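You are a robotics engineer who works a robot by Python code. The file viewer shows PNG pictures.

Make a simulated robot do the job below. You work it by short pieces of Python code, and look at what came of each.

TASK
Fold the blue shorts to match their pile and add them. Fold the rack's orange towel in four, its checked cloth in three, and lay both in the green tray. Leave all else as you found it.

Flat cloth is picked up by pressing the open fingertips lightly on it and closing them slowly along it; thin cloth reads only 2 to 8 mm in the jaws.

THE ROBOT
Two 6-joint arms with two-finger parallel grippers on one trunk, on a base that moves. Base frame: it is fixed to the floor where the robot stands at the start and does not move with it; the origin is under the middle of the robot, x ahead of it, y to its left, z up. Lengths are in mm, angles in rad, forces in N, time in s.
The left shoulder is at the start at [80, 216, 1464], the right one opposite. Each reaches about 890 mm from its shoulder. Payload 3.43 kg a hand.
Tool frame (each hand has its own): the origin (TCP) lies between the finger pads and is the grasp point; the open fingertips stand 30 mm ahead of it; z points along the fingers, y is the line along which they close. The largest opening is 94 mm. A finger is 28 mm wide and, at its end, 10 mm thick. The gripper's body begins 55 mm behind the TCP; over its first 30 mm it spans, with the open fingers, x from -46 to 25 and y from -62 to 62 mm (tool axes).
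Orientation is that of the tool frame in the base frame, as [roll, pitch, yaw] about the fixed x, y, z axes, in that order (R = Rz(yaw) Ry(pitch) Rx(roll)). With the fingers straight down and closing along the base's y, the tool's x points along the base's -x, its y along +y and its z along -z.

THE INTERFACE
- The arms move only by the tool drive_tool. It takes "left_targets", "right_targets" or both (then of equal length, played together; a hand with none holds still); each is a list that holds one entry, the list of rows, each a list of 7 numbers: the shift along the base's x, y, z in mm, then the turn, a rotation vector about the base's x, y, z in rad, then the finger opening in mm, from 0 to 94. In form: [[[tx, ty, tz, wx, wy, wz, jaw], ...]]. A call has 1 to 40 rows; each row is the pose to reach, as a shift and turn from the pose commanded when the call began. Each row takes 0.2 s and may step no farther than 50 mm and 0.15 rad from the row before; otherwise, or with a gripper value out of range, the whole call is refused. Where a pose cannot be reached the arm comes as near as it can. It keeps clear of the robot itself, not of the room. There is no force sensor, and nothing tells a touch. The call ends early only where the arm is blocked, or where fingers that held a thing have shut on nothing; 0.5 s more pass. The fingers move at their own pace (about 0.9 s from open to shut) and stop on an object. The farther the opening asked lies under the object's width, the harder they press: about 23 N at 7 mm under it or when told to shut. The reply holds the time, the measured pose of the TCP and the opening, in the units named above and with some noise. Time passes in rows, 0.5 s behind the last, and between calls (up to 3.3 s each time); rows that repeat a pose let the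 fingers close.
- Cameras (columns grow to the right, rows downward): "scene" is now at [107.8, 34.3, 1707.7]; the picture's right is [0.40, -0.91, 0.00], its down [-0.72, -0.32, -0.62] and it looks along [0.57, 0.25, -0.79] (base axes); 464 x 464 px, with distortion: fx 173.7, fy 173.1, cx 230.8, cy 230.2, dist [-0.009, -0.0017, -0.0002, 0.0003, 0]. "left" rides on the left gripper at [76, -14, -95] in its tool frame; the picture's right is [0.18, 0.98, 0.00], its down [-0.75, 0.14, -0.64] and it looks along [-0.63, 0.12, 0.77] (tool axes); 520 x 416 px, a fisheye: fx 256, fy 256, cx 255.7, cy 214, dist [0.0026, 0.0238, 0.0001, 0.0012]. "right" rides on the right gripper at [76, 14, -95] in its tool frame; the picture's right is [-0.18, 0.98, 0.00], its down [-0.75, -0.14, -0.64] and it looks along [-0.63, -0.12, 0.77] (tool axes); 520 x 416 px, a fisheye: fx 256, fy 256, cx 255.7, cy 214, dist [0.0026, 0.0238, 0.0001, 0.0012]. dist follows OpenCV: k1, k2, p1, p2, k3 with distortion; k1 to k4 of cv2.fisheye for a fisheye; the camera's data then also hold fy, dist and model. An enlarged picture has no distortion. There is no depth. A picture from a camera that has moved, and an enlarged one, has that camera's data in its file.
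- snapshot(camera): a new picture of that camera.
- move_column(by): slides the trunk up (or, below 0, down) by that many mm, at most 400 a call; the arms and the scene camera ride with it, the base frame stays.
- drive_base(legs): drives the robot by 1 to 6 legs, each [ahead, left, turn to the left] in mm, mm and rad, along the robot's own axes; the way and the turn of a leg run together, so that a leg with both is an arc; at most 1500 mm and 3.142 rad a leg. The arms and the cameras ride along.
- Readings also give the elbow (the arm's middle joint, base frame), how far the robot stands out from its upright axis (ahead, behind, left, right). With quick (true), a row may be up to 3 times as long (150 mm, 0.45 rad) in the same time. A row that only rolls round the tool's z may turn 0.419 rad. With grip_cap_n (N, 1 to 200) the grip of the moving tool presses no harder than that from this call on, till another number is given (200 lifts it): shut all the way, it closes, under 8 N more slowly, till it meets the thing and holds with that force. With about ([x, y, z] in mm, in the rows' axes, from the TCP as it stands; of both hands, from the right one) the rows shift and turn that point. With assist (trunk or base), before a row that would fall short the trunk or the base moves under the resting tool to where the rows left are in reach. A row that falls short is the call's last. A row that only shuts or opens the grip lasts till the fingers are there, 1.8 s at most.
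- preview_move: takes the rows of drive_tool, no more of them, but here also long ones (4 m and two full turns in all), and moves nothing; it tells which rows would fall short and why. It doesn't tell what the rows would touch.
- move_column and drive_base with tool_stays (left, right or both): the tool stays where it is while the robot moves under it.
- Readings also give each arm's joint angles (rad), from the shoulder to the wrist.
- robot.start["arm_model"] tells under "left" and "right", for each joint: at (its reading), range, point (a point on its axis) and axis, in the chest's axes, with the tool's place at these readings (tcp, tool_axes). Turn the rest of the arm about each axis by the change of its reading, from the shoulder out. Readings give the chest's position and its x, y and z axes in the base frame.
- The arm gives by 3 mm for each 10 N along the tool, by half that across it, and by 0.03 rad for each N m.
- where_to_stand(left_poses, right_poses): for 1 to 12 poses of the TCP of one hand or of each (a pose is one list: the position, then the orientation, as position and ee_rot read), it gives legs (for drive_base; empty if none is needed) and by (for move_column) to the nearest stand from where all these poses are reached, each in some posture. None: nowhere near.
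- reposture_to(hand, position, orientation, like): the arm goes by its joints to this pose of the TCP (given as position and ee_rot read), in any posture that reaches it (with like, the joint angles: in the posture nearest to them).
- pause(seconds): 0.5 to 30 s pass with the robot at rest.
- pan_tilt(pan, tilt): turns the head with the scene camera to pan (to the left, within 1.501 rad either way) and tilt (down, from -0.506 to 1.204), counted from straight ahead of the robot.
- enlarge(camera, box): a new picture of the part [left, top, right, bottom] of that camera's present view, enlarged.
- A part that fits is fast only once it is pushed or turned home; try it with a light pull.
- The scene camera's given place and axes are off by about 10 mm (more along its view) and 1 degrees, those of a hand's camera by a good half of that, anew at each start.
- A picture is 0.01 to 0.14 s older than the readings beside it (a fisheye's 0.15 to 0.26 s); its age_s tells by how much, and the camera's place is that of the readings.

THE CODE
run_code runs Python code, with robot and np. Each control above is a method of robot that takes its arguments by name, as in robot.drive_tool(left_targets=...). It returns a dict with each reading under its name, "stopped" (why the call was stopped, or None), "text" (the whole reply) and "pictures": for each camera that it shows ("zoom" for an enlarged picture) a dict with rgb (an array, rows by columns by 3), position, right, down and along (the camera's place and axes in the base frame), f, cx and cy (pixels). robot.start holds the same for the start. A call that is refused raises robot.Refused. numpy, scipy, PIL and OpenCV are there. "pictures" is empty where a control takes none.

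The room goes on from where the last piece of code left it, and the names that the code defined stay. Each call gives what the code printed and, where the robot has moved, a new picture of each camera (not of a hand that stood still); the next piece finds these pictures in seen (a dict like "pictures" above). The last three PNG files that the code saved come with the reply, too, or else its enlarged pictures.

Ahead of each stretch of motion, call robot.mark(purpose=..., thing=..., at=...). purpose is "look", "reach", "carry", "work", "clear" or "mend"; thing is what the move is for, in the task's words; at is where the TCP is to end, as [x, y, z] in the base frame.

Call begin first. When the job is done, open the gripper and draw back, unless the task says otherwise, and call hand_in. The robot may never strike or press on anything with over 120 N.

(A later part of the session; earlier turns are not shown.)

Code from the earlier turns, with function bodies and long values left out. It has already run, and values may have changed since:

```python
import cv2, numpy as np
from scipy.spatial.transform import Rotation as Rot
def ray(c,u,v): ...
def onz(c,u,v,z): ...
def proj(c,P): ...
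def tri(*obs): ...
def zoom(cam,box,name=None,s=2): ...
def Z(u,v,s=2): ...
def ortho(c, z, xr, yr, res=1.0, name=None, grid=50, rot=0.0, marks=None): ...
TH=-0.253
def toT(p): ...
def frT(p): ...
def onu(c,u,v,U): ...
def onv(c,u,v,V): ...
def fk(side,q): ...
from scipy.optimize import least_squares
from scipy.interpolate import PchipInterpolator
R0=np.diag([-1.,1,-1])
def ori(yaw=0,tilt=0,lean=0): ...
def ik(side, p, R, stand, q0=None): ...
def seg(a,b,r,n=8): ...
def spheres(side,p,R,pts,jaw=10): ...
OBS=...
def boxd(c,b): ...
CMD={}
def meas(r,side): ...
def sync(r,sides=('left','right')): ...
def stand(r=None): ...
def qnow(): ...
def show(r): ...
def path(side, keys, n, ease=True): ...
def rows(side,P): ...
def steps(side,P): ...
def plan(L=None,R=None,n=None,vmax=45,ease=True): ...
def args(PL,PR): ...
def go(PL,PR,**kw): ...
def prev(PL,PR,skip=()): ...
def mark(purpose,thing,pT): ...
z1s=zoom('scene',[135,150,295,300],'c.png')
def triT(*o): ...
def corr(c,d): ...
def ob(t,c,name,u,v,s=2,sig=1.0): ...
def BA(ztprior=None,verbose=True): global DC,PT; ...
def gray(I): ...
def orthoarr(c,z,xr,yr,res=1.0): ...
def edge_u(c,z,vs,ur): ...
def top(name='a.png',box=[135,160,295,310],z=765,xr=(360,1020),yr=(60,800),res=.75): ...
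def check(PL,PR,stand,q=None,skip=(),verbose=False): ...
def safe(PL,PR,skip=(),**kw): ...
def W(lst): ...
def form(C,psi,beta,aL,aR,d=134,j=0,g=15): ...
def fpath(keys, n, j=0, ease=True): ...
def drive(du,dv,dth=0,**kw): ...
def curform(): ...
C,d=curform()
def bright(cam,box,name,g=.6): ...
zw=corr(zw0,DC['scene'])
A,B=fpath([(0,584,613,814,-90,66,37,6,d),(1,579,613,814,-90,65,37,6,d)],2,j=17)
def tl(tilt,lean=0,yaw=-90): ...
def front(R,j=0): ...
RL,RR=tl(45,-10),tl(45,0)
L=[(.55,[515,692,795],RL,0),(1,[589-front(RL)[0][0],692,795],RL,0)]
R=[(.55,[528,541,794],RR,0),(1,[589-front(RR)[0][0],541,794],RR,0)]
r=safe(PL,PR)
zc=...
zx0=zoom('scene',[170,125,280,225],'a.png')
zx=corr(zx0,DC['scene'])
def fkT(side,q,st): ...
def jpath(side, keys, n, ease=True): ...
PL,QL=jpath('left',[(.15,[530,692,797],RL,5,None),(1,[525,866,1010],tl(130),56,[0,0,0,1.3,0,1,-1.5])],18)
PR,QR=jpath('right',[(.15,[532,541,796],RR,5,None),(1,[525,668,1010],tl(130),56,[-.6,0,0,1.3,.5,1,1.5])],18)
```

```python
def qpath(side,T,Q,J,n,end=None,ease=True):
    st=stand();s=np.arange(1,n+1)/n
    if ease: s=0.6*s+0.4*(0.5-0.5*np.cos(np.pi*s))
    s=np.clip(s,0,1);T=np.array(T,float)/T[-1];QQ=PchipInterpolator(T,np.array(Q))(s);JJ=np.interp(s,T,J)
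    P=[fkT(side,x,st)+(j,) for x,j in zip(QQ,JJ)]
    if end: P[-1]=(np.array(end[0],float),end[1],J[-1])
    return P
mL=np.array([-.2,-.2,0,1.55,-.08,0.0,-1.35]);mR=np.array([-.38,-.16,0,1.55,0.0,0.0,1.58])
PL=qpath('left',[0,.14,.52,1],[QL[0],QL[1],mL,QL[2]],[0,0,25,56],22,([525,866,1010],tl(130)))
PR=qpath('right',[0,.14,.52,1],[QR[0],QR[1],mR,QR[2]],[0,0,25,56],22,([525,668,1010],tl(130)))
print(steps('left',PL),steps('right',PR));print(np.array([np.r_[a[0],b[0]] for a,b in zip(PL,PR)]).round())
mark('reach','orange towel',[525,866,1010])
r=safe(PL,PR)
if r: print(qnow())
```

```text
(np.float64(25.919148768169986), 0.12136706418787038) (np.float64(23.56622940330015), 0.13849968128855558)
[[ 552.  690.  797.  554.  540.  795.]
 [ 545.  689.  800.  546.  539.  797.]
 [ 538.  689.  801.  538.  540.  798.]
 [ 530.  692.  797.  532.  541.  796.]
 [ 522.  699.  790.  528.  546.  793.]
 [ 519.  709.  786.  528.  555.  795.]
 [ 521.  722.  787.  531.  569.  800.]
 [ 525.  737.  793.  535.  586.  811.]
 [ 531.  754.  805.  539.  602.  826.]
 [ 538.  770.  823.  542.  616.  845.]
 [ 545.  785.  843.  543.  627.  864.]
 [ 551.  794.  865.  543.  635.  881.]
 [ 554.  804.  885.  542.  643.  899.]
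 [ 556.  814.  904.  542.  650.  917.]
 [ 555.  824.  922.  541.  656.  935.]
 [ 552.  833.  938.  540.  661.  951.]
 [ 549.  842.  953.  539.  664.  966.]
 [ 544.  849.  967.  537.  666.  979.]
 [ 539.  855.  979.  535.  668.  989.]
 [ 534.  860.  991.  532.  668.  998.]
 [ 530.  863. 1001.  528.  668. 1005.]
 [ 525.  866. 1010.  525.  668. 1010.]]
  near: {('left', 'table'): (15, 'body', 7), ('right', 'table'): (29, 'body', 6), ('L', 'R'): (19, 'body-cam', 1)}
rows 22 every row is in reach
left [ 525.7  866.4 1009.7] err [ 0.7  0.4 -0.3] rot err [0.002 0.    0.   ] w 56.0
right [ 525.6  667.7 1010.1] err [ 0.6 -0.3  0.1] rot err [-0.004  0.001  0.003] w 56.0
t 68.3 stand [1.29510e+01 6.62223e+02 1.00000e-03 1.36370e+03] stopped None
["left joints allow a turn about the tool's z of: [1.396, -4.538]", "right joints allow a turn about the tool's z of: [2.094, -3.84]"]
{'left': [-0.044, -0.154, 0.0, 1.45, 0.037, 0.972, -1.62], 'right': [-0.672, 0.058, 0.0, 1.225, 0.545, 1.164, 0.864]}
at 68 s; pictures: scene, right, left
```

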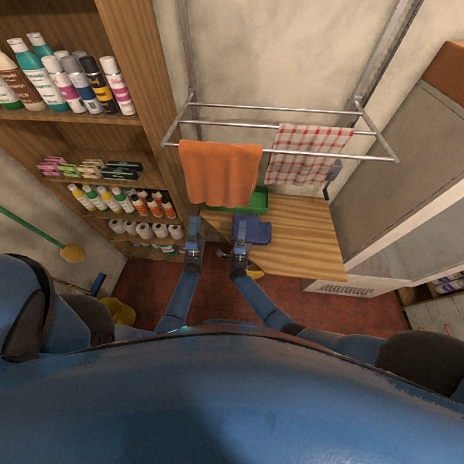

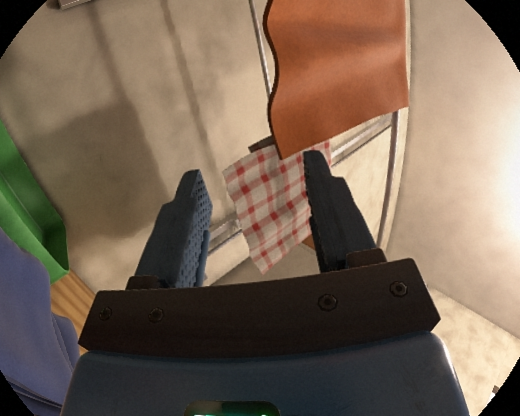

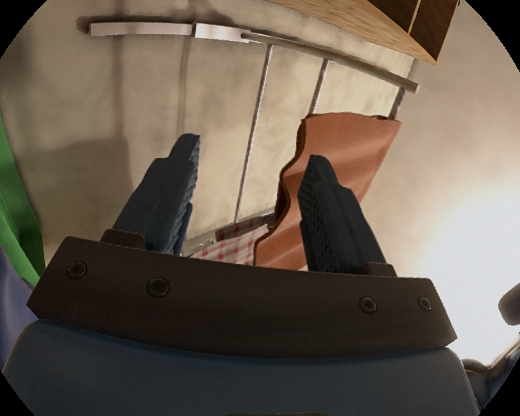

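```python
S5=dict(seen)
za=bright('left',[230,90,420,280],'a.png');zb=bright('right',[220,20,420,200],'b.png')
print('R',triT((zx,*Z(661,740)),(corr(S5['right'],DC['right']),280,159),(corr(z1s,DC['scene']),*Z(107,416))))
print('L',triT((zx,*Z(176,694)),(corr(S5['left'],DC['left']),302,120)))
```

```text
R (array([ 578.3,  650.1, 1077.4]), [1.2, 1.0, 1.0])
L (array([ 570.1,  881.1, 1091.3]), [0.3, 0.3])
at 68 s; pictures: a.png, b.png
```

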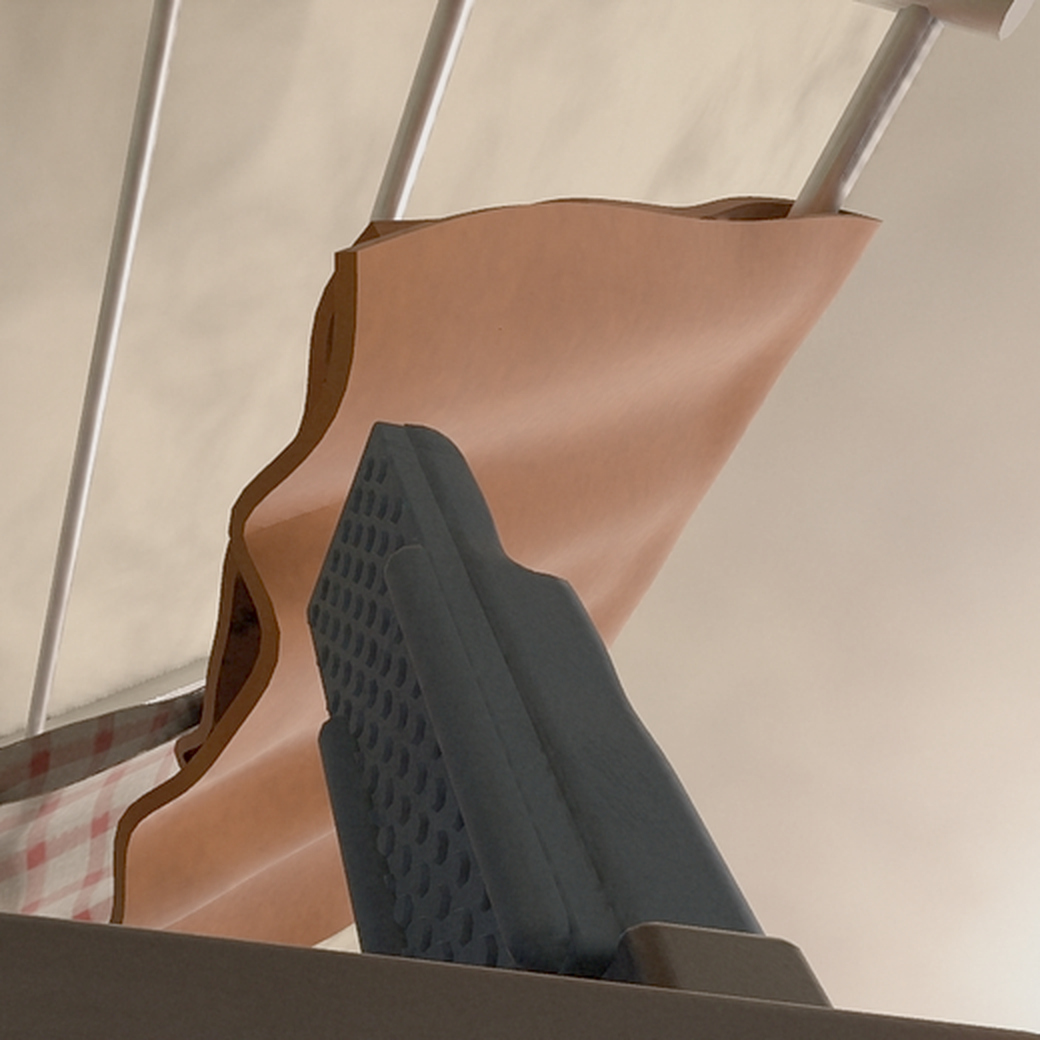

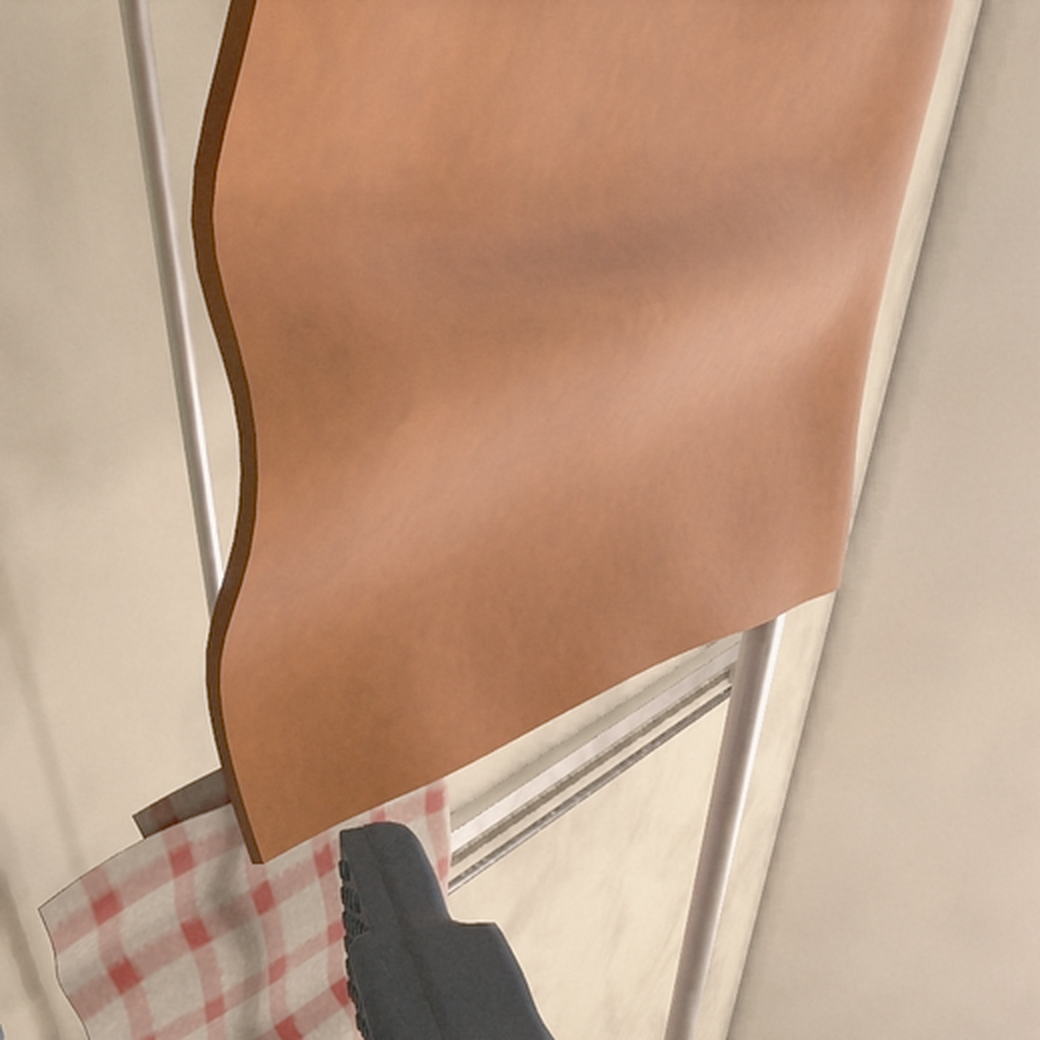

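```python
print('L',triT((zx,*Z(176,694)),(za,*Z(346,252))),'R',triT((zx,*Z(661,740)),(zb,*Z(258,863))))
mark('reach','orange towel',[548,865,1089])
PL,PR=plan([(1,[548,865,1089],tl(130),54)],[(1,[560,668,1080],tl(130),54)],n=5)
PL+=W([([548,865,1090],tl(130),0)]*2);PR+=W([([560,668,1081],tl(130),0)]*2)
r=safe(PL,PR,skip=('towel',))
if r: za=bright('left',[150,60,400,260],'a.png');zb=bright('right',[150,60,400,260],'b.png');zc=bright('scene',[170,135,280,245],'c.png')
```

```text
L (array([ 569.6,  881.4, 1092. ]), [0.2, 0.2]) R (array([ 578.2,  649.4, 1078.6]), [0.4, 0.4])
  near: {('L', 'R'): (49, 'body-cam', 3)}
rows 7 every row is in reach
left [ 548.9  865.2 1089.7] err [ 0.9  0.2 -0.3] rot err [-0.     0.001  0.   ] w 2.8
right [ 560.8  668.  1080.5] err [ 0.8  0.  -0.5] rot err [-0.003  0.003  0.001] w 3.0
t 70.6 stand [1.28800e+01 6.62101e+02 1.00000e-03 1.36370e+03] stopped None
["left joints allow a turn about the tool's z of: [1.396, -4.538]", "right joints allow a turn about the tool's z of: [2.094, -3.665]"]
at 71 s; pictures: scene, right, left, a.png, b.png, c.png
```

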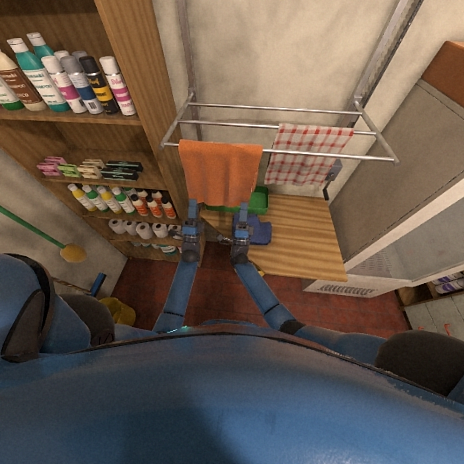

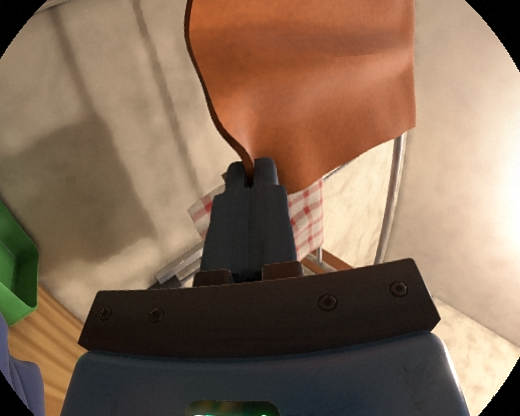

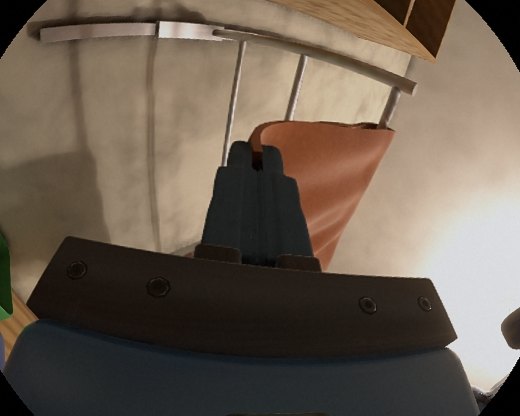

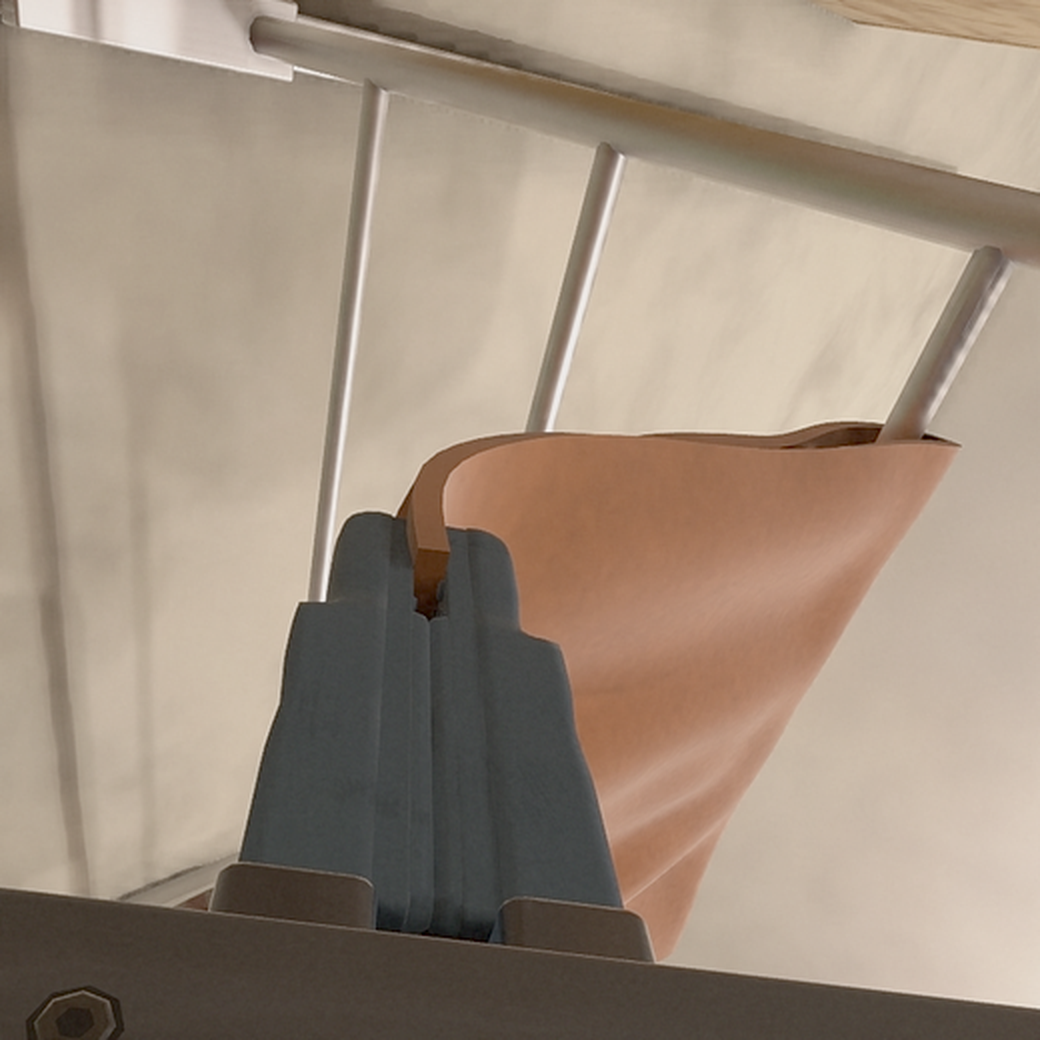

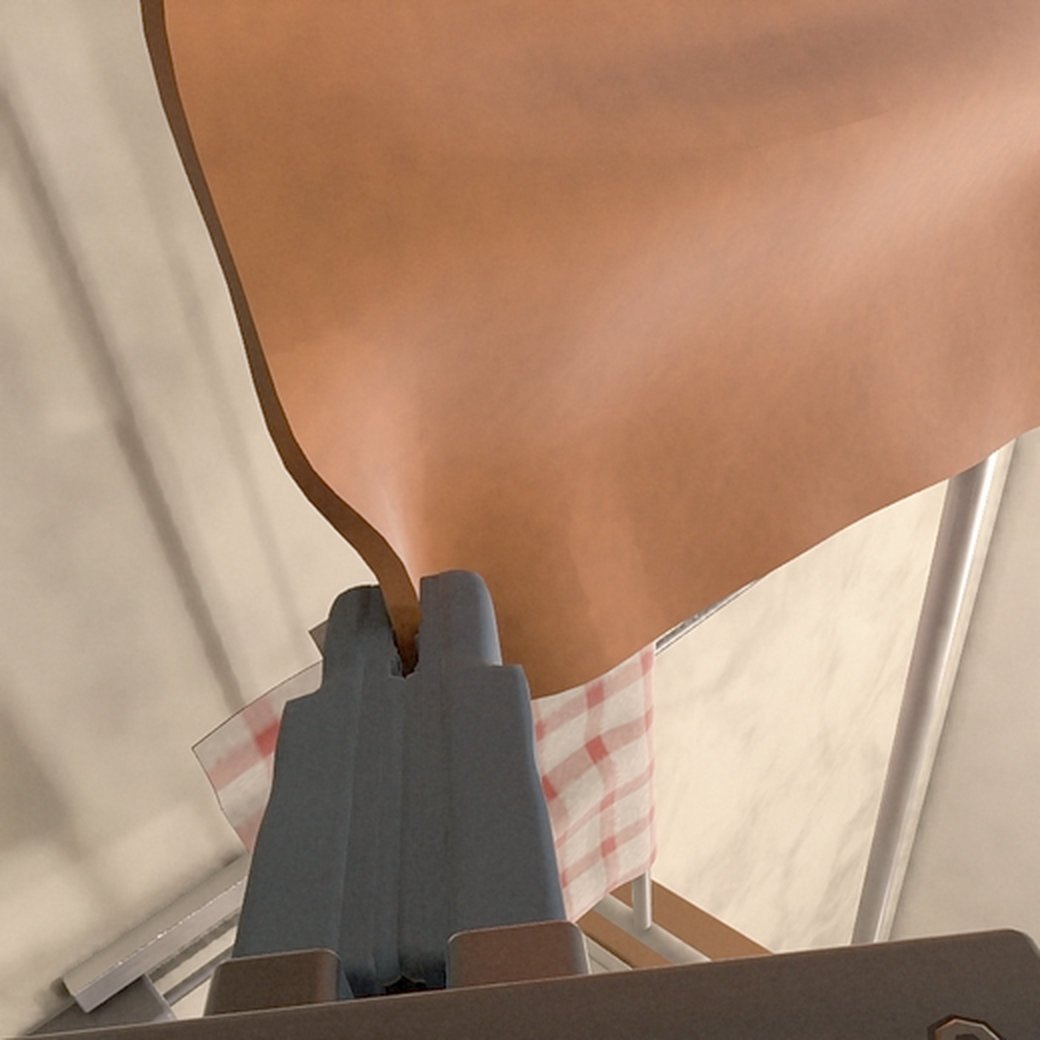

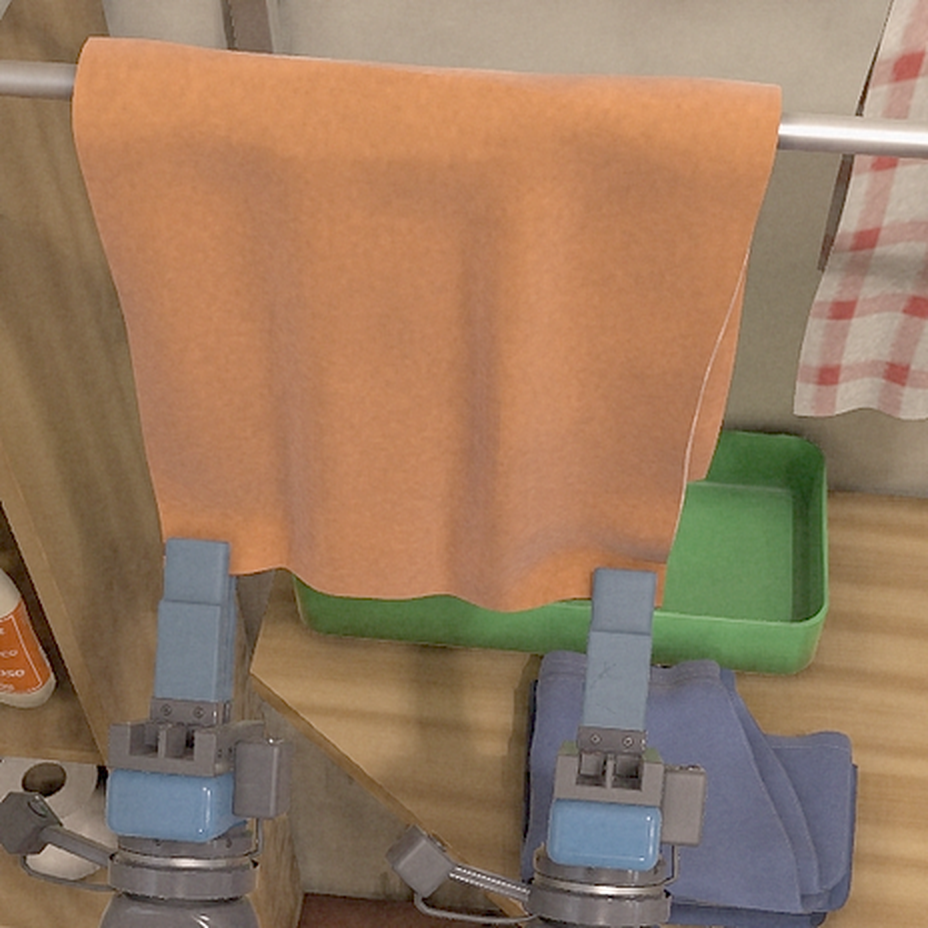

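```python
def track(side,P,st=None,every=2):
    st=st or stand();q=qnow()[side];out=[]
    for i,(p,R,j) in enumerate(P):
        q,e,pts=ik(side,p,R,st,q);out.append(q)
        if i%every==0 or i==len(P)-1: print(side,i,np.round(p),q.round(2),round(e,1),pts[3].round())
    return np.array(out)
L=[(.2,[470,868,1170],tl(124),0),(.45,[430,866,1330],tl(112),0),(.7,[440,862,1510],tl(95),0),(1,[460,858,1700],tl(80),0)]
R=[(.2,[472,665,1168],tl(124),0),(.45,[430,662,1330],tl(112),0),(.7,[440,658,1510],tl(95),0),(1,[460,654,1700],tl(80),0)]
PL,PR=plan(L,R,vmax=42);print(len(PL))
track('left',PL);track('right',PR);check(PL,PR,stand(),qnow(),skip=('towel',))
print(robot.preview_move(**args(PL,PR))['text'])
```

```text
22
left 0 [ 534.  866. 1099.] [-0.04 -0.2   0.    1.79  0.05  0.67 -1.64] 0.0 [  57.  879. 1001.]
left 2 [ 503.  867. 1125.] [-0.04 -0.3   0.    1.97  0.07  0.55 -1.65] 0.0 [  19.  881. 1007.]
left 4 [ 474.  868. 1163.] [-0.05 -0.4   0.    2.18  0.1   0.39 -1.69] 0.0 [ -13.  883. 1015.]
left 6 [ 451.  868. 1217.] [-0.06 -0.45  0.    2.43  0.4   0.12 -1.99] 0.0 [ -32.  885. 1021.]
left 8 [ 433.  867. 1288.] [-0.04 -0.42  0.    2.57  1.41  0.01 -3.  ] 33.3 [ -22.  882. 1018.]
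left 10 [ 431.  865. 1365.] [-0.11 -0.15  0.    2.57 -0.49 -0.26 -1.16] 83.3 [  76.  880. 1000.]
left 12 [ 435.  863. 1447.] [-0.4   0.98  0.    2.57 -0.68 -1.94 -1.81] 108.9 [ 389.  753. 1194.]
left 14 [ 441.  862. 1522.] [-0.39  1.16  0.    2.57 -0.65 -2.01 -1.9 ] 65.3 [ 413.  745. 1252.]
left 16 [ 447.  860. 1586.] [-0.39  1.25  0.    2.57 -0.61 -2.01 -1.93] 51.8 [ 422.  743. 1286.]
left 18 [ 452.  859. 1640.] [-0.47  1.44  0.    2.39 -0.77 -2.01 -2.03] 61.3 [ 417.  713. 1352.]
left 20 [ 458.  858. 1683.] [-0.5   1.58  0.    2.22 -0.84 -2.01 -2.05] 66.5 [ 410.  704. 1404.]
left 21 [ 460.  858. 1700.] [-0.5   1.63  0.    2.14 -0.85 -2.01 -2.05] 68.1 [ 407.  704. 1423.]
right 0 [ 544.  668. 1091.] [-0.65  0.03  0.    1.53  0.63  0.91  0.7 ] 0.0 [ 132.  476. 1003.]
right 2 [ 508.  666. 1120.] [-0.72 -0.06  0.    1.74  0.78  0.85  0.51] 0.0 [ 104.  456. 1000.]
right 4 [ 476.  665. 1160.] [-0.8  -0.13  0.    1.96  0.97  0.79  0.25] 0.0 [  86.  439. 1000.]
right 6 [ 452.  664. 1216.] [-0.87 -0.14  0.    2.19  1.3   0.76 -0.17] 0.0 [  83.  435. 1000.]
right 8 [ 433.  663. 1288.] [-0.95 -0.05  0.    2.42  1.68  0.84 -0.7 ] 0.0 [ 103.  461. 1000.]
right 10 [ 431.  661. 1365.] [-0.98  0.21  0.    2.57  2.01  1.06 -1.22] 1.1 [ 154.  538. 1017.]
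right 12 [ 435.  659. 1447.] [-0.99  0.62  0.    2.57  2.13  1.4  -1.6 ] 6.4 [ 224.  648. 1090.]
right 14 [ 441.  658. 1522.] [-0.97  0.98  0.    2.48  2.16  1.68 -1.84] 0.0 [ 274.  713. 1194.]
right 16 [ 447.  656. 1586.] [-0.95  1.25  0.    2.32  2.14  1.83 -1.93] 0.0 [ 298.  736. 1284.]
right 18 [ 452.  655. 1640.] [-0.93  1.45  0.    2.14  2.13  1.91 -1.95] 0.0 [ 310.  739. 1356.]
right 20 [ 458.  654. 1683.] [-0.91  1.59  0.    1.98  2.13  1.97 -1.93] 0.0 [ 315.  731. 1409.]
right 21 [ 460.  654. 1700.] [-0.9   1.65  0.    1.9   2.14  1.99 -1.92] 0.0 [ 316.  727. 1430.]
  IK left 7 8.8 [-0.05 -0.45  0.    2.54  1.41  0.03 -3.  ]
  IK left 8 33.3 [-0.04 -0.42  0.    2.57  1.41  0.01 -3.  ]
  IK left 9 61.3 [-0.03 -0.35  0.    2.57  1.42  0.   -3.  ]
  IK left 10 83.3 [-0.11 -0.15  0.    2.57 -0.49 -0.26 -1.16]
  IK left 11 105.2 [-0.18  0.06  0.    2.57 -0.52 -0.5  -1.22]
  IK right 11 8.2 [-1.    0.41  0.    2.57  2.07  1.22 -1.41]
  IK left 12 108.9 [-0.4   0.98  0.    2.57 -0.68 -1.94 -1.81]
  IK right 12 6.4 [-0.99  0.62  0.    2.57  2.13  1.4  -1.6 ]
  IK left 13 84.6 [-0.38  1.09  0.    2.57 -0.64 -2.01 -1.86]
  IK left 14 65.3 [-0.39  1.16  0.    2.57 -0.65 -2.01 -1.9 ]
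  IK left 15 53.4 [-0.39  1.21  0.    2.57 -0.64 -2.01 -1.92]
  IK left 16 51.8 [-0.39  1.25  0.    2.57 -0.61 -2.01 -1.93]
  IK left 17 57.3 [-0.43  1.34  0.    2.49 -0.69 -2.01 -1.99]
  IK left 18 61.3 [-0.47  1.44  0.    2.39 -0.77 -2.01 -2.03]
  IK left 19 64.3 [-0.49  1.51  0.    2.3  -0.81 -2.01 -2.05]
  IK left 20 66.5 [-0.5   1.58  0.    2.22 -0.84 -2.01 -2.05]
  IK left 21 68.1 [-0.5   1.63  0.    2.14 -0.85 -2.01 -2.05]
  near: {('L', 'R'): (-81, 'upper-upper', 20)}
left hand would fall short: row 8, 9, 10, 11, 12, 13, 14, 15, 16, 17, 18, 19, 20, 21, 22 (row 8: the arm can't take that pose from this posture; short by 19.0 mm and 0.017 rad; no clear posture reaches the last pose from here; it does with the base -71.0 mm ahead and 71.0 to the left and the trunk moved by -150.0; it does with the tool turned by [0.087, -0.017, 0.524] rad about the base axes; with assist the robot looks for a place from which the rows are in reach)
right hand would fall short: row 12, 13, 14, 15, 16, 17, 18, 19, 20, 21, 22 (row 12: joint 3 at its end (1 is at the shoulder); short by 42.0 mm and 0.07 rad; another posture of the arm reaches the last pose; with assist the robot looks for a place from which the rows are in reach)
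at 71 s; pictures: scene
```

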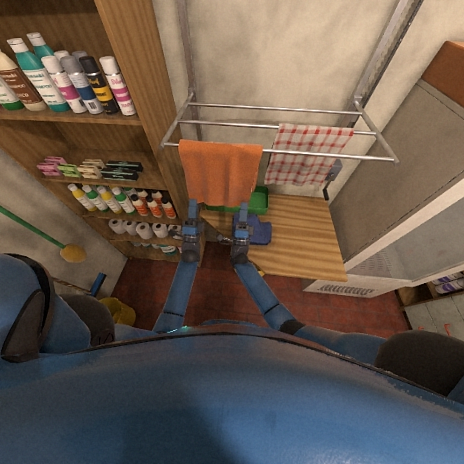

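```python
def wpath(side,keys,n,st=None,ease=True):
    # keys: (t,p,R,jaw,qguess|None): TCP follows the points, the wrist joints blend in joint space
    st=st or stand();q,_,_=ik(side,CMD[side][0],CMD[side][1],st,qnow()[side]);Q=[q];T=[0];J=[CMD[side][2]];Ps=[CMD[side][0]]
    for t,p,R,j,g in keys:
        q,e,_=ik(side,p,R,st,g if g is not None else q)
        if e>1: print('key IK err',side,t,round(e,1),q.round(2))
        Q.append(q);T.append(t);J.append(j);Ps.append(np.array(p,float))
    s=np.arange(1,n+1)/n
    if ease: s=0.6*s+0.4*(0.5-0.5*np.cos(np.pi*s))
    s=np.clip(s,0,1);T=np.array(T,float)/T[-1]
    QQ=PchipInterpolator(T,np.array(Q))(s);PP=PchipInterpolator(T,np.array(Ps))(s);JJ=np.interp(s,T,J);out=[]
    for x,p,j in zip(QQ,PP,JJ):
        def f(y):
            z=x.copy();z[[0,1,3]]=y;return fkT(side,z,st)[0]-p
        x[[0,1,3]]=least_squares(f,x[[0,1,3]],xtol=1e-6).x
        out.append((p,fkT(side,x,st)[1],j))
    out[-1]=(Ps[-1],keys[-1][2],J[-1])
    return out,QQ
gl=[0,-.2,0,2,0,-.7,-1.5];gr=[-.6,0,0,1.8,-.6,-.9,2.2]
L=[(.36,[520,862,1130],tl(62),0,gl),(.58,[528,848,1320],tl(64),0,None),(.8,[560,835,1520],tl(76),0,None),(1,[560,825,1715],tl(86),0,None)]
R=[(.36,[522,660,1128],tl(62),0,gr),(.58,[528,645,1320],tl(64),0,None),(.8,[560,631,1520],tl(76),0,None),(1,[560,621,1715],tl(86),0,None)]
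PL,QL=wpath('left',L,30);PR,QR=wpath('right',R,30)
print(steps('left',PL),steps('right',PR))
for i in range(0,30,2): print(i,PL[i][0].round(),QL[i].round(2),QR[i].round(2),PR[i][1][:,2].round(2))
check(PL,PR,stand(),qnow(),skip=('towel',))
print(robot.preview_move(**args(PL,PR))['text'][:900])
```

```text
key IK err left 0.58 15.8 [-0.13  0.59  0.    2.57 -0.14 -2.01 -1.58]
key IK err left 0.8 24.2 [-0.18  1.09  0.    2.35 -0.22 -2.01 -1.64]
key IK err left 1 5.4 [-0.21  1.62  0.    1.92 -0.23 -2.01 -1.66]
(np.float64(43.993153031452664), 0.11862197556180738) (np.float64(44.02993980301361), 0.15927896704305863)
0 [ 545.  865. 1090.] [-0.04 -0.2   0.    1.81  0.04  0.55 -1.62] [-0.57  0.01  0.    1.54  0.47  0.75  0.91] [0.79 0.14 0.59]
2 [ 539.  865. 1092.] [-0.03 -0.28  0.    2.01  0.03  0.2  -1.6 ] [-0.48 -0.1   0.    1.79  0.22  0.31  1.2 ] [0.84 0.36 0.4 ]
4 [ 532.  865. 1095.] [-0.03 -0.32  0.    2.2   0.02 -0.19 -1.57] [-0.46 -0.16  0.    2.03 -0.04 -0.17  1.48] [0.89 0.44 0.14]
6 [ 526.  864. 1102.] [-0.03 -0.29  0.    2.35 -0.   -0.59 -1.55] [-0.53 -0.12  0.    2.19 -0.29 -0.64  1.74] [ 0.93  0.35 -0.12]
8 [ 522.  863. 1112.] [-0.04 -0.2   0.    2.45 -0.03 -0.97 -1.54] [-0.64 -0.02  0.    2.27 -0.49 -1.07  1.92] [ 0.94  0.18 -0.3 ]
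10 [ 520.  862. 1126.] [-0.06 -0.08  0.    2.51 -0.05 -1.31 -1.53] [-0.7   0.11  0.    2.27 -0.61 -1.41  2.01] [ 0.9   0.03 -0.44]
12 [ 521.  860. 1160.] [-0.08  0.09  0.    2.55 -0.08 -1.61 -1.54] [-0.71  0.26  0.    2.29 -0.63 -1.65  1.97] [ 0.85 -0.04 -0.52]
14 [ 524.  854. 1238.] [-0.1   0.34  0.    2.6  -0.11 -1.89 -1.56] [-0.69  0.46  0.    2.35 -0.64 -1.85  1.79] [ 0.86 -0.03 -0.51]
16 [ 528.  848. 1321.] [-0.13  0.57  0.    2.62 -0.14 -2.01 -1.58] [-0.67  0.65  0.    2.38 -0.64 -1.94  1.64] [ 0.9   0.   -0.44]
18 [ 540.  843. 1393.] [-0.15  0.75  0.    2.58 -0.17 -2.01 -1.6 ] [-0.64  0.83  0.    2.35 -0.64 -1.95  1.56] [ 0.94  0.01 -0.35]
20 [ 554.  839. 1462.] [-0.17  0.94  0.    2.48 -0.21 -2.01 -1.63] [-0.62  1.01  0.    2.25 -0.64 -1.96  1.49] [ 0.96  0.   -0.29]
22 [ 560.  835. 1528.] [-0.18  1.11  0.    2.38 -0.22 -2.01 -1.64] [-0.6   1.17  0.    2.16 -0.64 -1.96  1.46] [ 0.97  0.   -0.23]
24 [ 560.  831. 1590.] [-0.19  1.27  0.    2.27 -0.23 -2.01 -1.65] [-0.59  1.32  0.    2.06 -0.63 -1.94  1.44] [ 0.98  0.   -0.18]
26 [ 560.  828. 1645.] [-0.2   1.42  0.    2.14 -0.23 -2.01 -1.66] [-0.59  1.44  0.    1.96 -0.62 -1.91  1.43] [ 0.99  0.   -0.12]
28 [ 560.  826. 1694.] [-0.2   1.55  0.    2.01 -0.23 -2.01 -1.66] [-0.59  1.55  0.    1.85 -0.62 -1.87  1.42] [ 1.    0.   -0.08]
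  IK left 13 4.4 [-0.09  0.22  0.    2.57 -0.1  -1.76 -1.54]
  IK left 14 11.0 [-0.11  0.37  0.    2.57 -0.12 -1.9  -1.55]
  IK left 15 14.2 [-0.12  0.51  0.    2.57 -0.14 -2.   -1.57]
  IK left 16 15.5 [-0.14  0.6   0.    2.57 -0.16 -2.01 -1.58]
  IK left 17 12.3 [-0.15  0.68  0.    2.57 -0.17 -2.01 -1.59]
  IK left 18 3.2 [-0.15  0.76  0.    2.57 -0.18 -2.01 -1.6 ]
  IK left 29 5.4 [-0.21  1.62  0.    1.92 -0.23 -2.01 -1.66]
  near: {('L', 'R'): (50, 'upper-upper', 27)}
left hand would fall short: row 14, 15, 16, 17, 18, 19, 20, 21, 22, 23, 24, 25, 26, 27, 28, 29, 30 (row 14: joint 3 at its end (1 is at the shoulder); short by 20.0 mm and 0.0 rad; the last pose is in reach with the trunk moved by -50.0 mm; with assist the robot looks for a place from which the rows are in reach)
at 71 s; pictures: scene
```

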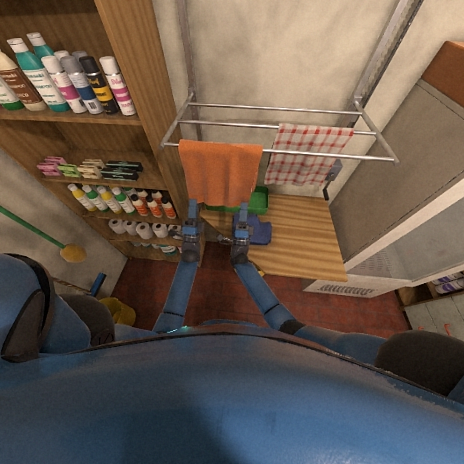

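```python
mark('carry','orange towel',[560,830,1715])
r=drive(-65,0,tool_stays='both')
L=[(.38,[512,864,1135],tl(64),0,gl),(.6,[522,858,1320],tl(66),0,None),(.8,[548,850,1520],tl(78),0,None),(1,[535,845,1710],tl(88),0,None)]
R=[(.38,[514,662,1133],tl(64),0,gr),(.6,[522,655,1320],tl(66),0,None),(.8,[548,646,1520],tl(78),0,None),(1,[535,641,1710],tl(88),0,None)]
PL,QL=wpath('left',L,32);PR,QR=wpath('right',R,32)
print(steps('left',PL),steps('right',PR))
r=safe(PL,PR,skip=('towel',))
```

```text
left [ 549.3  865.3 1089.3] err [0. 0. 0.] rot err [0. 0. 0.] w 3.0
right [ 561.2  667.9 1080.8] err [0. 0. 0.] rot err [0. 0. 0.] w 3.0
t 73.5 stand [-5.16360e+01  6.61948e+02  3.00000e-03  1.36370e+03] stopped None
(np.float64(39.78183628934549), 0.1011645053506748) (np.float64(39.89212479380586), 0.1303635768044846)
  near: {}
rows 32 every row is in reach
left [ 534.2  844.7 1710.5] err [-0.8 -0.3  0.5] rot err [-0.003  0.003 -0.004] w 2.8
right [ 534.5  641.4 1710.6] err [-0.5  0.4  0.6] rot err [0.004 0.001 0.002] w 2.8
t 81.7 stand [-5.22420e+01  6.61894e+02  3.00000e-03  1.36370e+03] stopped None
["left joints allow a turn about the tool's z of: [1.396, -4.538]", "right joints allow a turn about the tool's z of: [1.396, -4.363]"]
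at 82 s; pictures: scene, right, left
```

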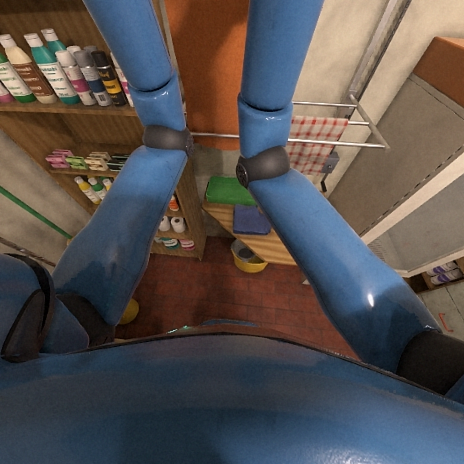

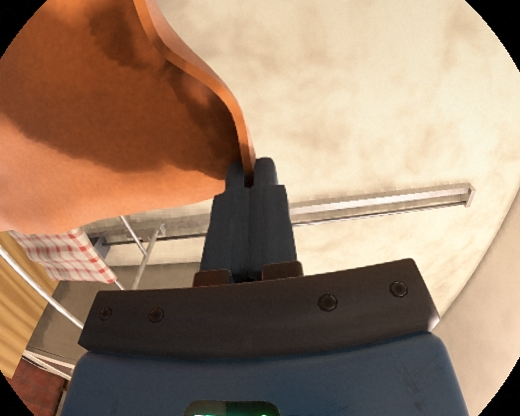

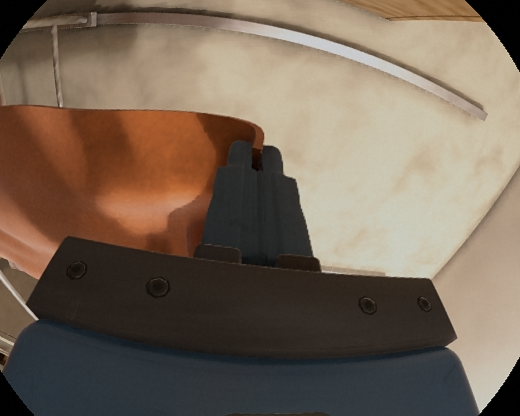

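```python
zc=bright('scene',[165,70,275,180],'a.png',.8);za=bright('left',[0,60,200,300],'b.png',.8);zb=bright('right',[0,100,200,340],'c.png',.8)
```

```text
at 84 s; pictures: a.png, b.png, c.png
```

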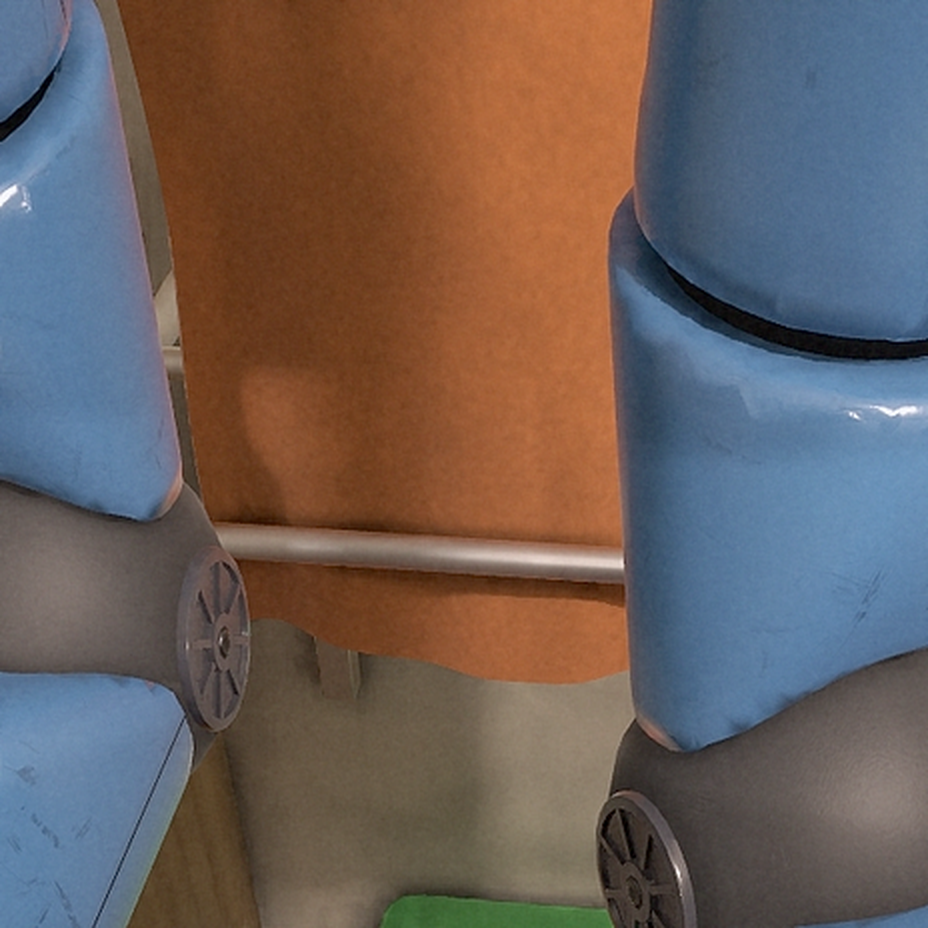

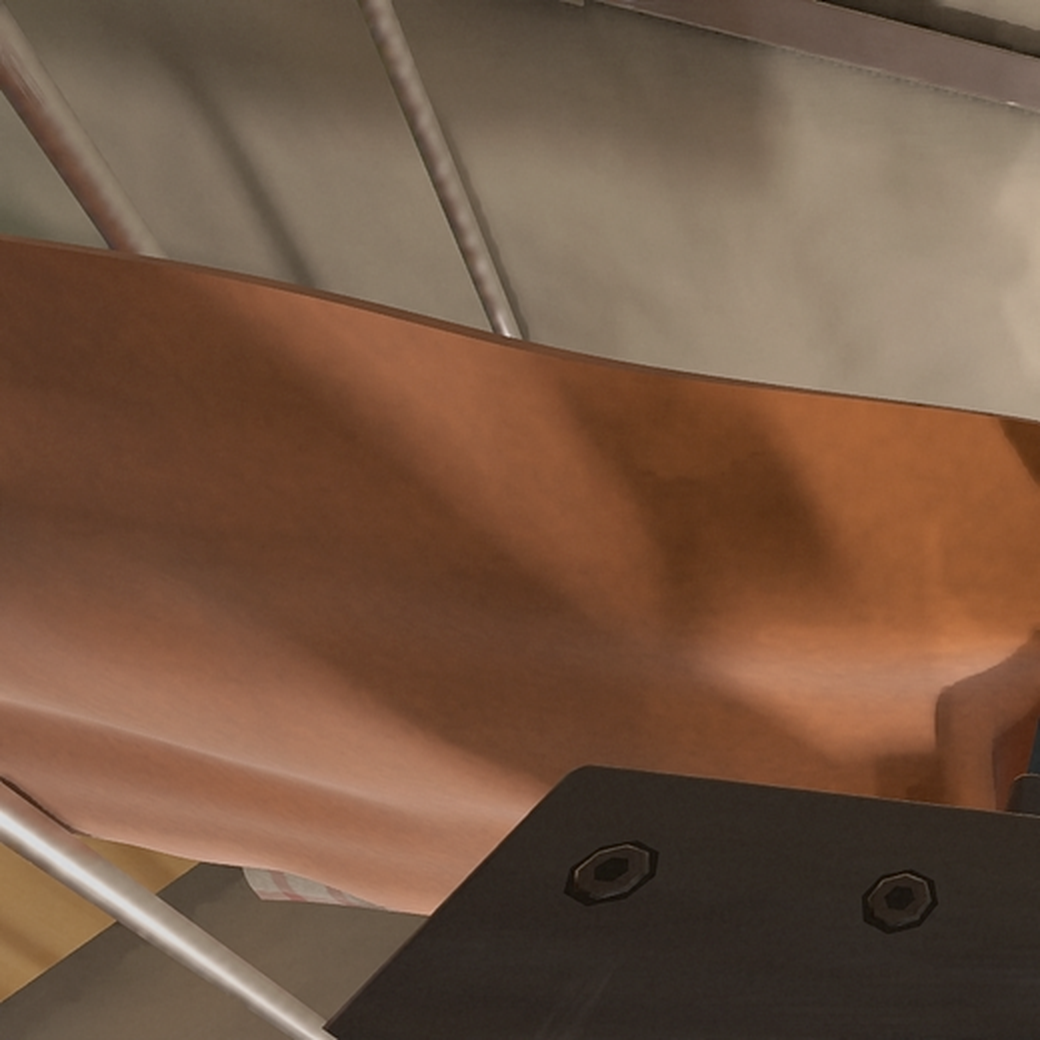

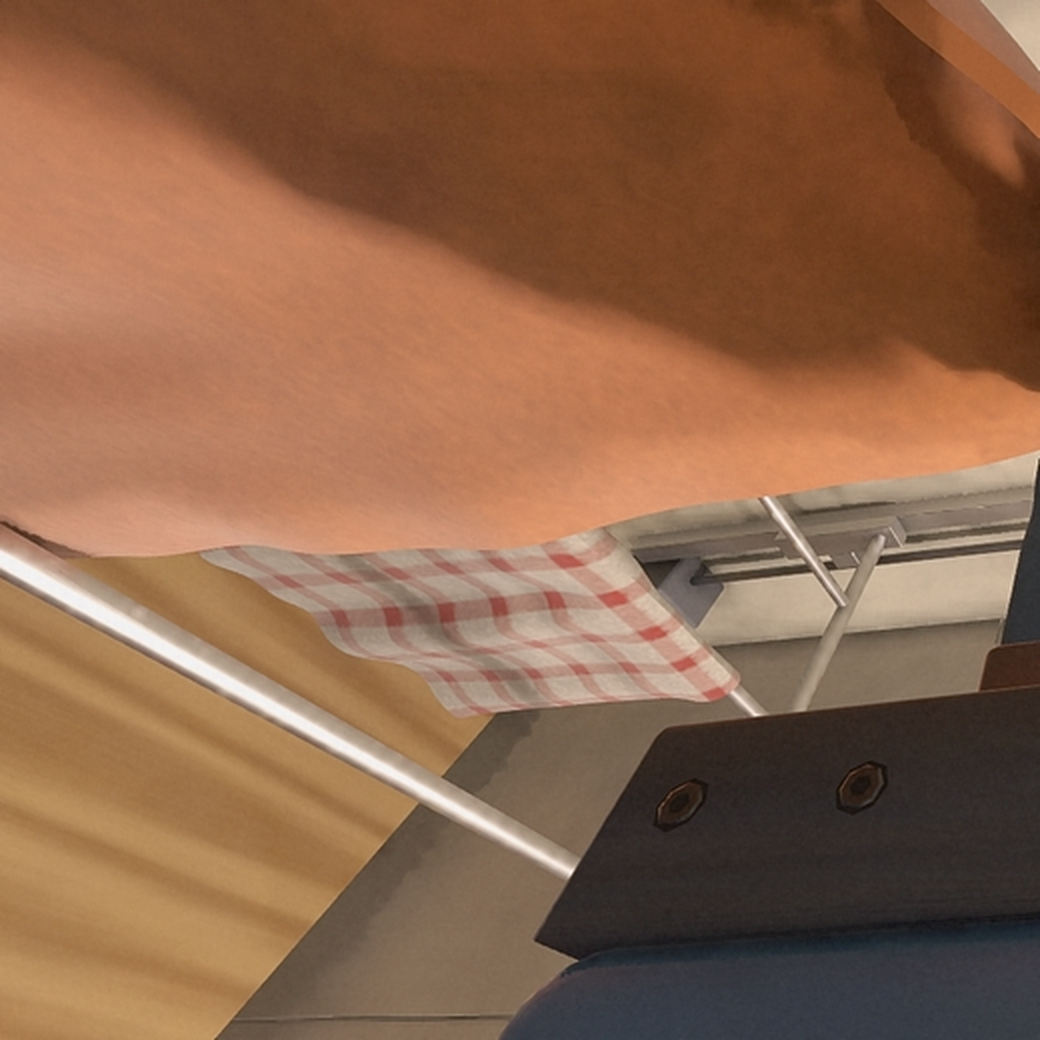

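```python
def pair(keys,sp,j=0):
    # keys: (t,u,vc,z,tilt)
    return [(t,[u,v+sp/2,z],tl(a),j) for t,u,v,z,a in keys],[(t,[u,v-sp/2,z],tl(a),j) for t,u,v,z,a in keys]
del OBS['towel']
L,R=pair([(.13,512,738,1775,92),(.24,478,730,1765,92),(.6,490,695,1520,80),(.87,498,668,1330,69),(1,492,662,1262,65)],204)
PL,PR=plan(L,R,vmax=40)
mark('carry','orange towel',[492,372,1262])
r=safe(PL,PR)
if r: zc=bright('scene',[150,100,330,320],'a.png',.8)
```

```text
IK left 9 4.9 [-0.23  1.63  0.    1.95 -0.26 -2.01 -1.68]
  IK left 10 9.3 [-0.25  1.55  0.    2.03 -0.29 -2.01 -1.69]
  IK left 11 12.2 [-0.27  1.45  0.    2.11 -0.32 -2.01 -1.7 ]
  IK left 12 13.3 [-0.29  1.35  0.    2.19 -0.34 -2.01 -1.7 ]
  IK left 13 12.5 [-0.3   1.25  0.    2.26 -0.35 -2.01 -1.7 ]
  IK left 14 10.4 [-0.31  1.16  0.    2.32 -0.35 -2.01 -1.69]
  IK left 15 8.0 [-0.32  1.08  0.    2.36 -0.36 -2.01 -1.68]
  IK left 16 5.2 [-0.33  1.01  0.    2.39 -0.36 -2.01 -1.66]
  near: {('L', 'R'): (27, 'upper-upper', 11)}
rows 27 left hand would fall short: row 10, 11, 12, 13, 14, 15, 16, 17, 18, 19 (row 10: joint 5 at its end (1 is at the shoulder); short by 12.0 mm and 0.017 rad; another posture of the arm reaches the last pose; with assist the robot looks for a place from which the rows are in reach)
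NOT MOVED
at 84 s; pictures: scene
```

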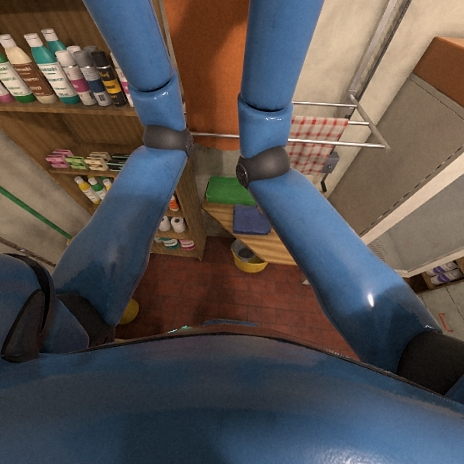

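```python
L,R=pair([(.13,514,738,1775,94),(.24,484,730,1765,96),(.6,494,695,1520,88),(.87,500,668,1330,73),(1,494,662,1262,66)],204)
PL,PR=plan(L,R,vmax=40)
r=safe(PL,PR)
if r: zc=bright('scene',[150,100,330,320],'a.png',.8)
```

```text
near: {('L', 'R'): (39, 'upper-upper', 11)}
rows 27 every row is in reach
left [ 493.3  764.1 1261.9] err [-0.7  0.1 -0.1] rot err [-0.004 -0.004  0.002] w 2.8
right [ 493.9  559.3 1262.1] err [-0.1 -0.7  0.1] rot err [ 0.004 -0.002  0.003] w 2.8
t 89.5 stand [-5.23380e+01  6.61869e+02  3.00000e-03  1.36370e+03] stopped None
["left joints allow a turn about the tool's z of: [1.396, -4.363]", "right joints allow a turn about the tool's z of: [1.222, -4.538]"]
at 90 s; pictures: scene, right, left, a.png
```

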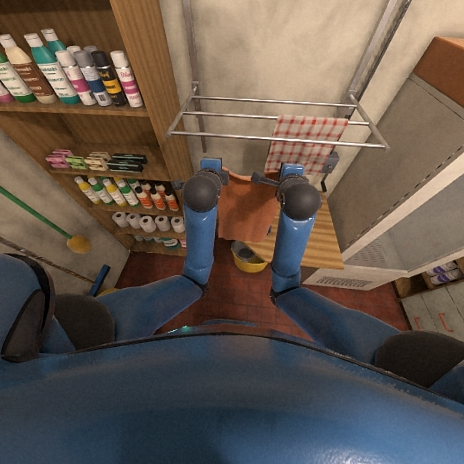

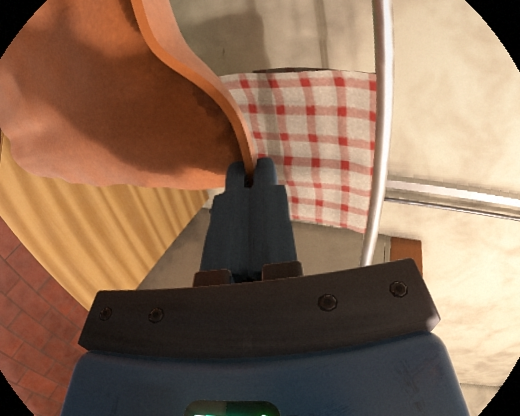

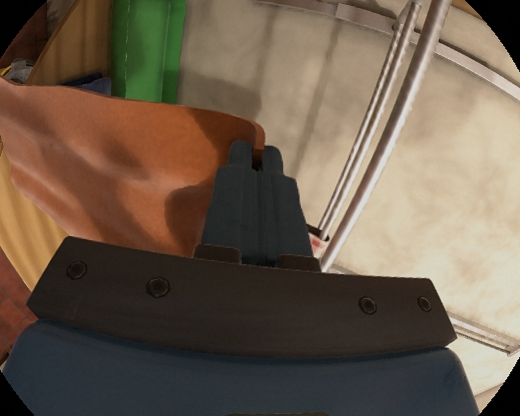

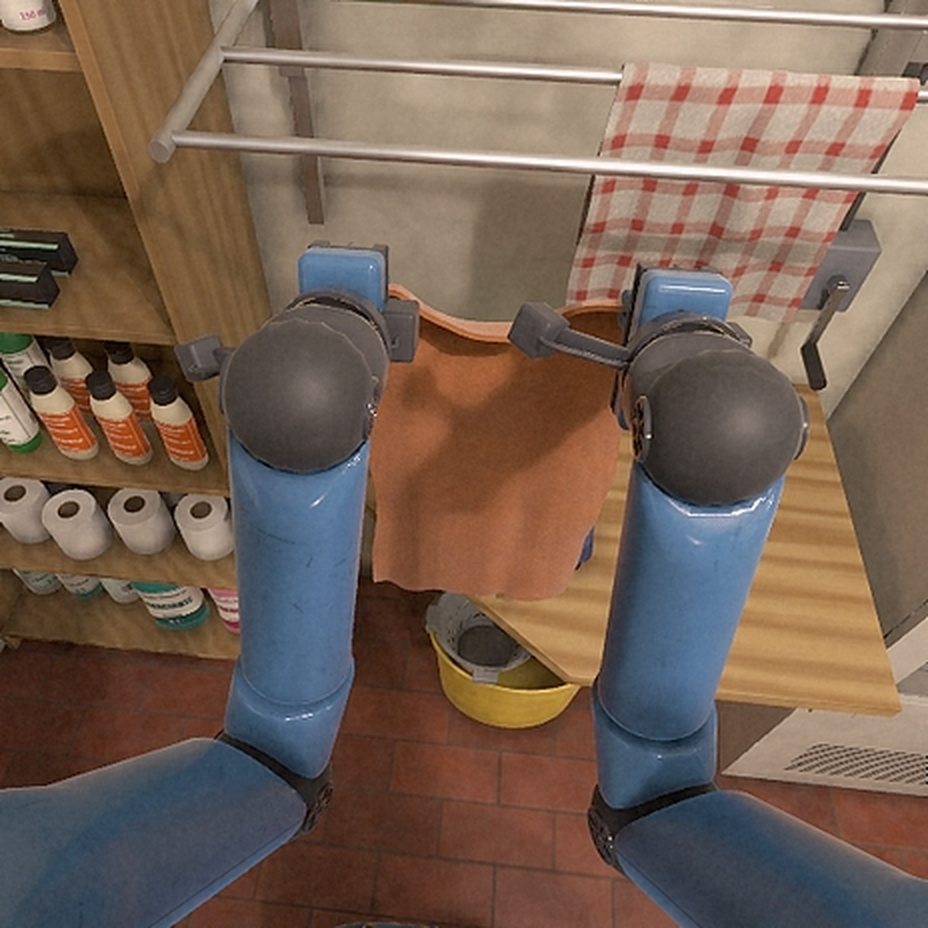

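```python
r=drive(0,-385)
zc=bright('scene',[200,150,300,260],'a.png',.8);za=bright('left',[0,40,140,240],'b.png',.8);zb=bright('right',[0,40,140,240],'c.png',.8)
```

```text
left [ 494.1  377.9 1262.3] err [0. 0. 0.] rot err [0. 0. 0.] w 2.8
right [ 495.   173.5 1262. ] err [0. 0. 0.] rot err [0. 0. 0.] w 2.8
t 93.6 stand [-5.13340e+01  2.73662e+02  7.00000e-03  1.36370e+03] stopped None
at 95 s; pictures: scene, right, left, a.png, b.png, c.png
```

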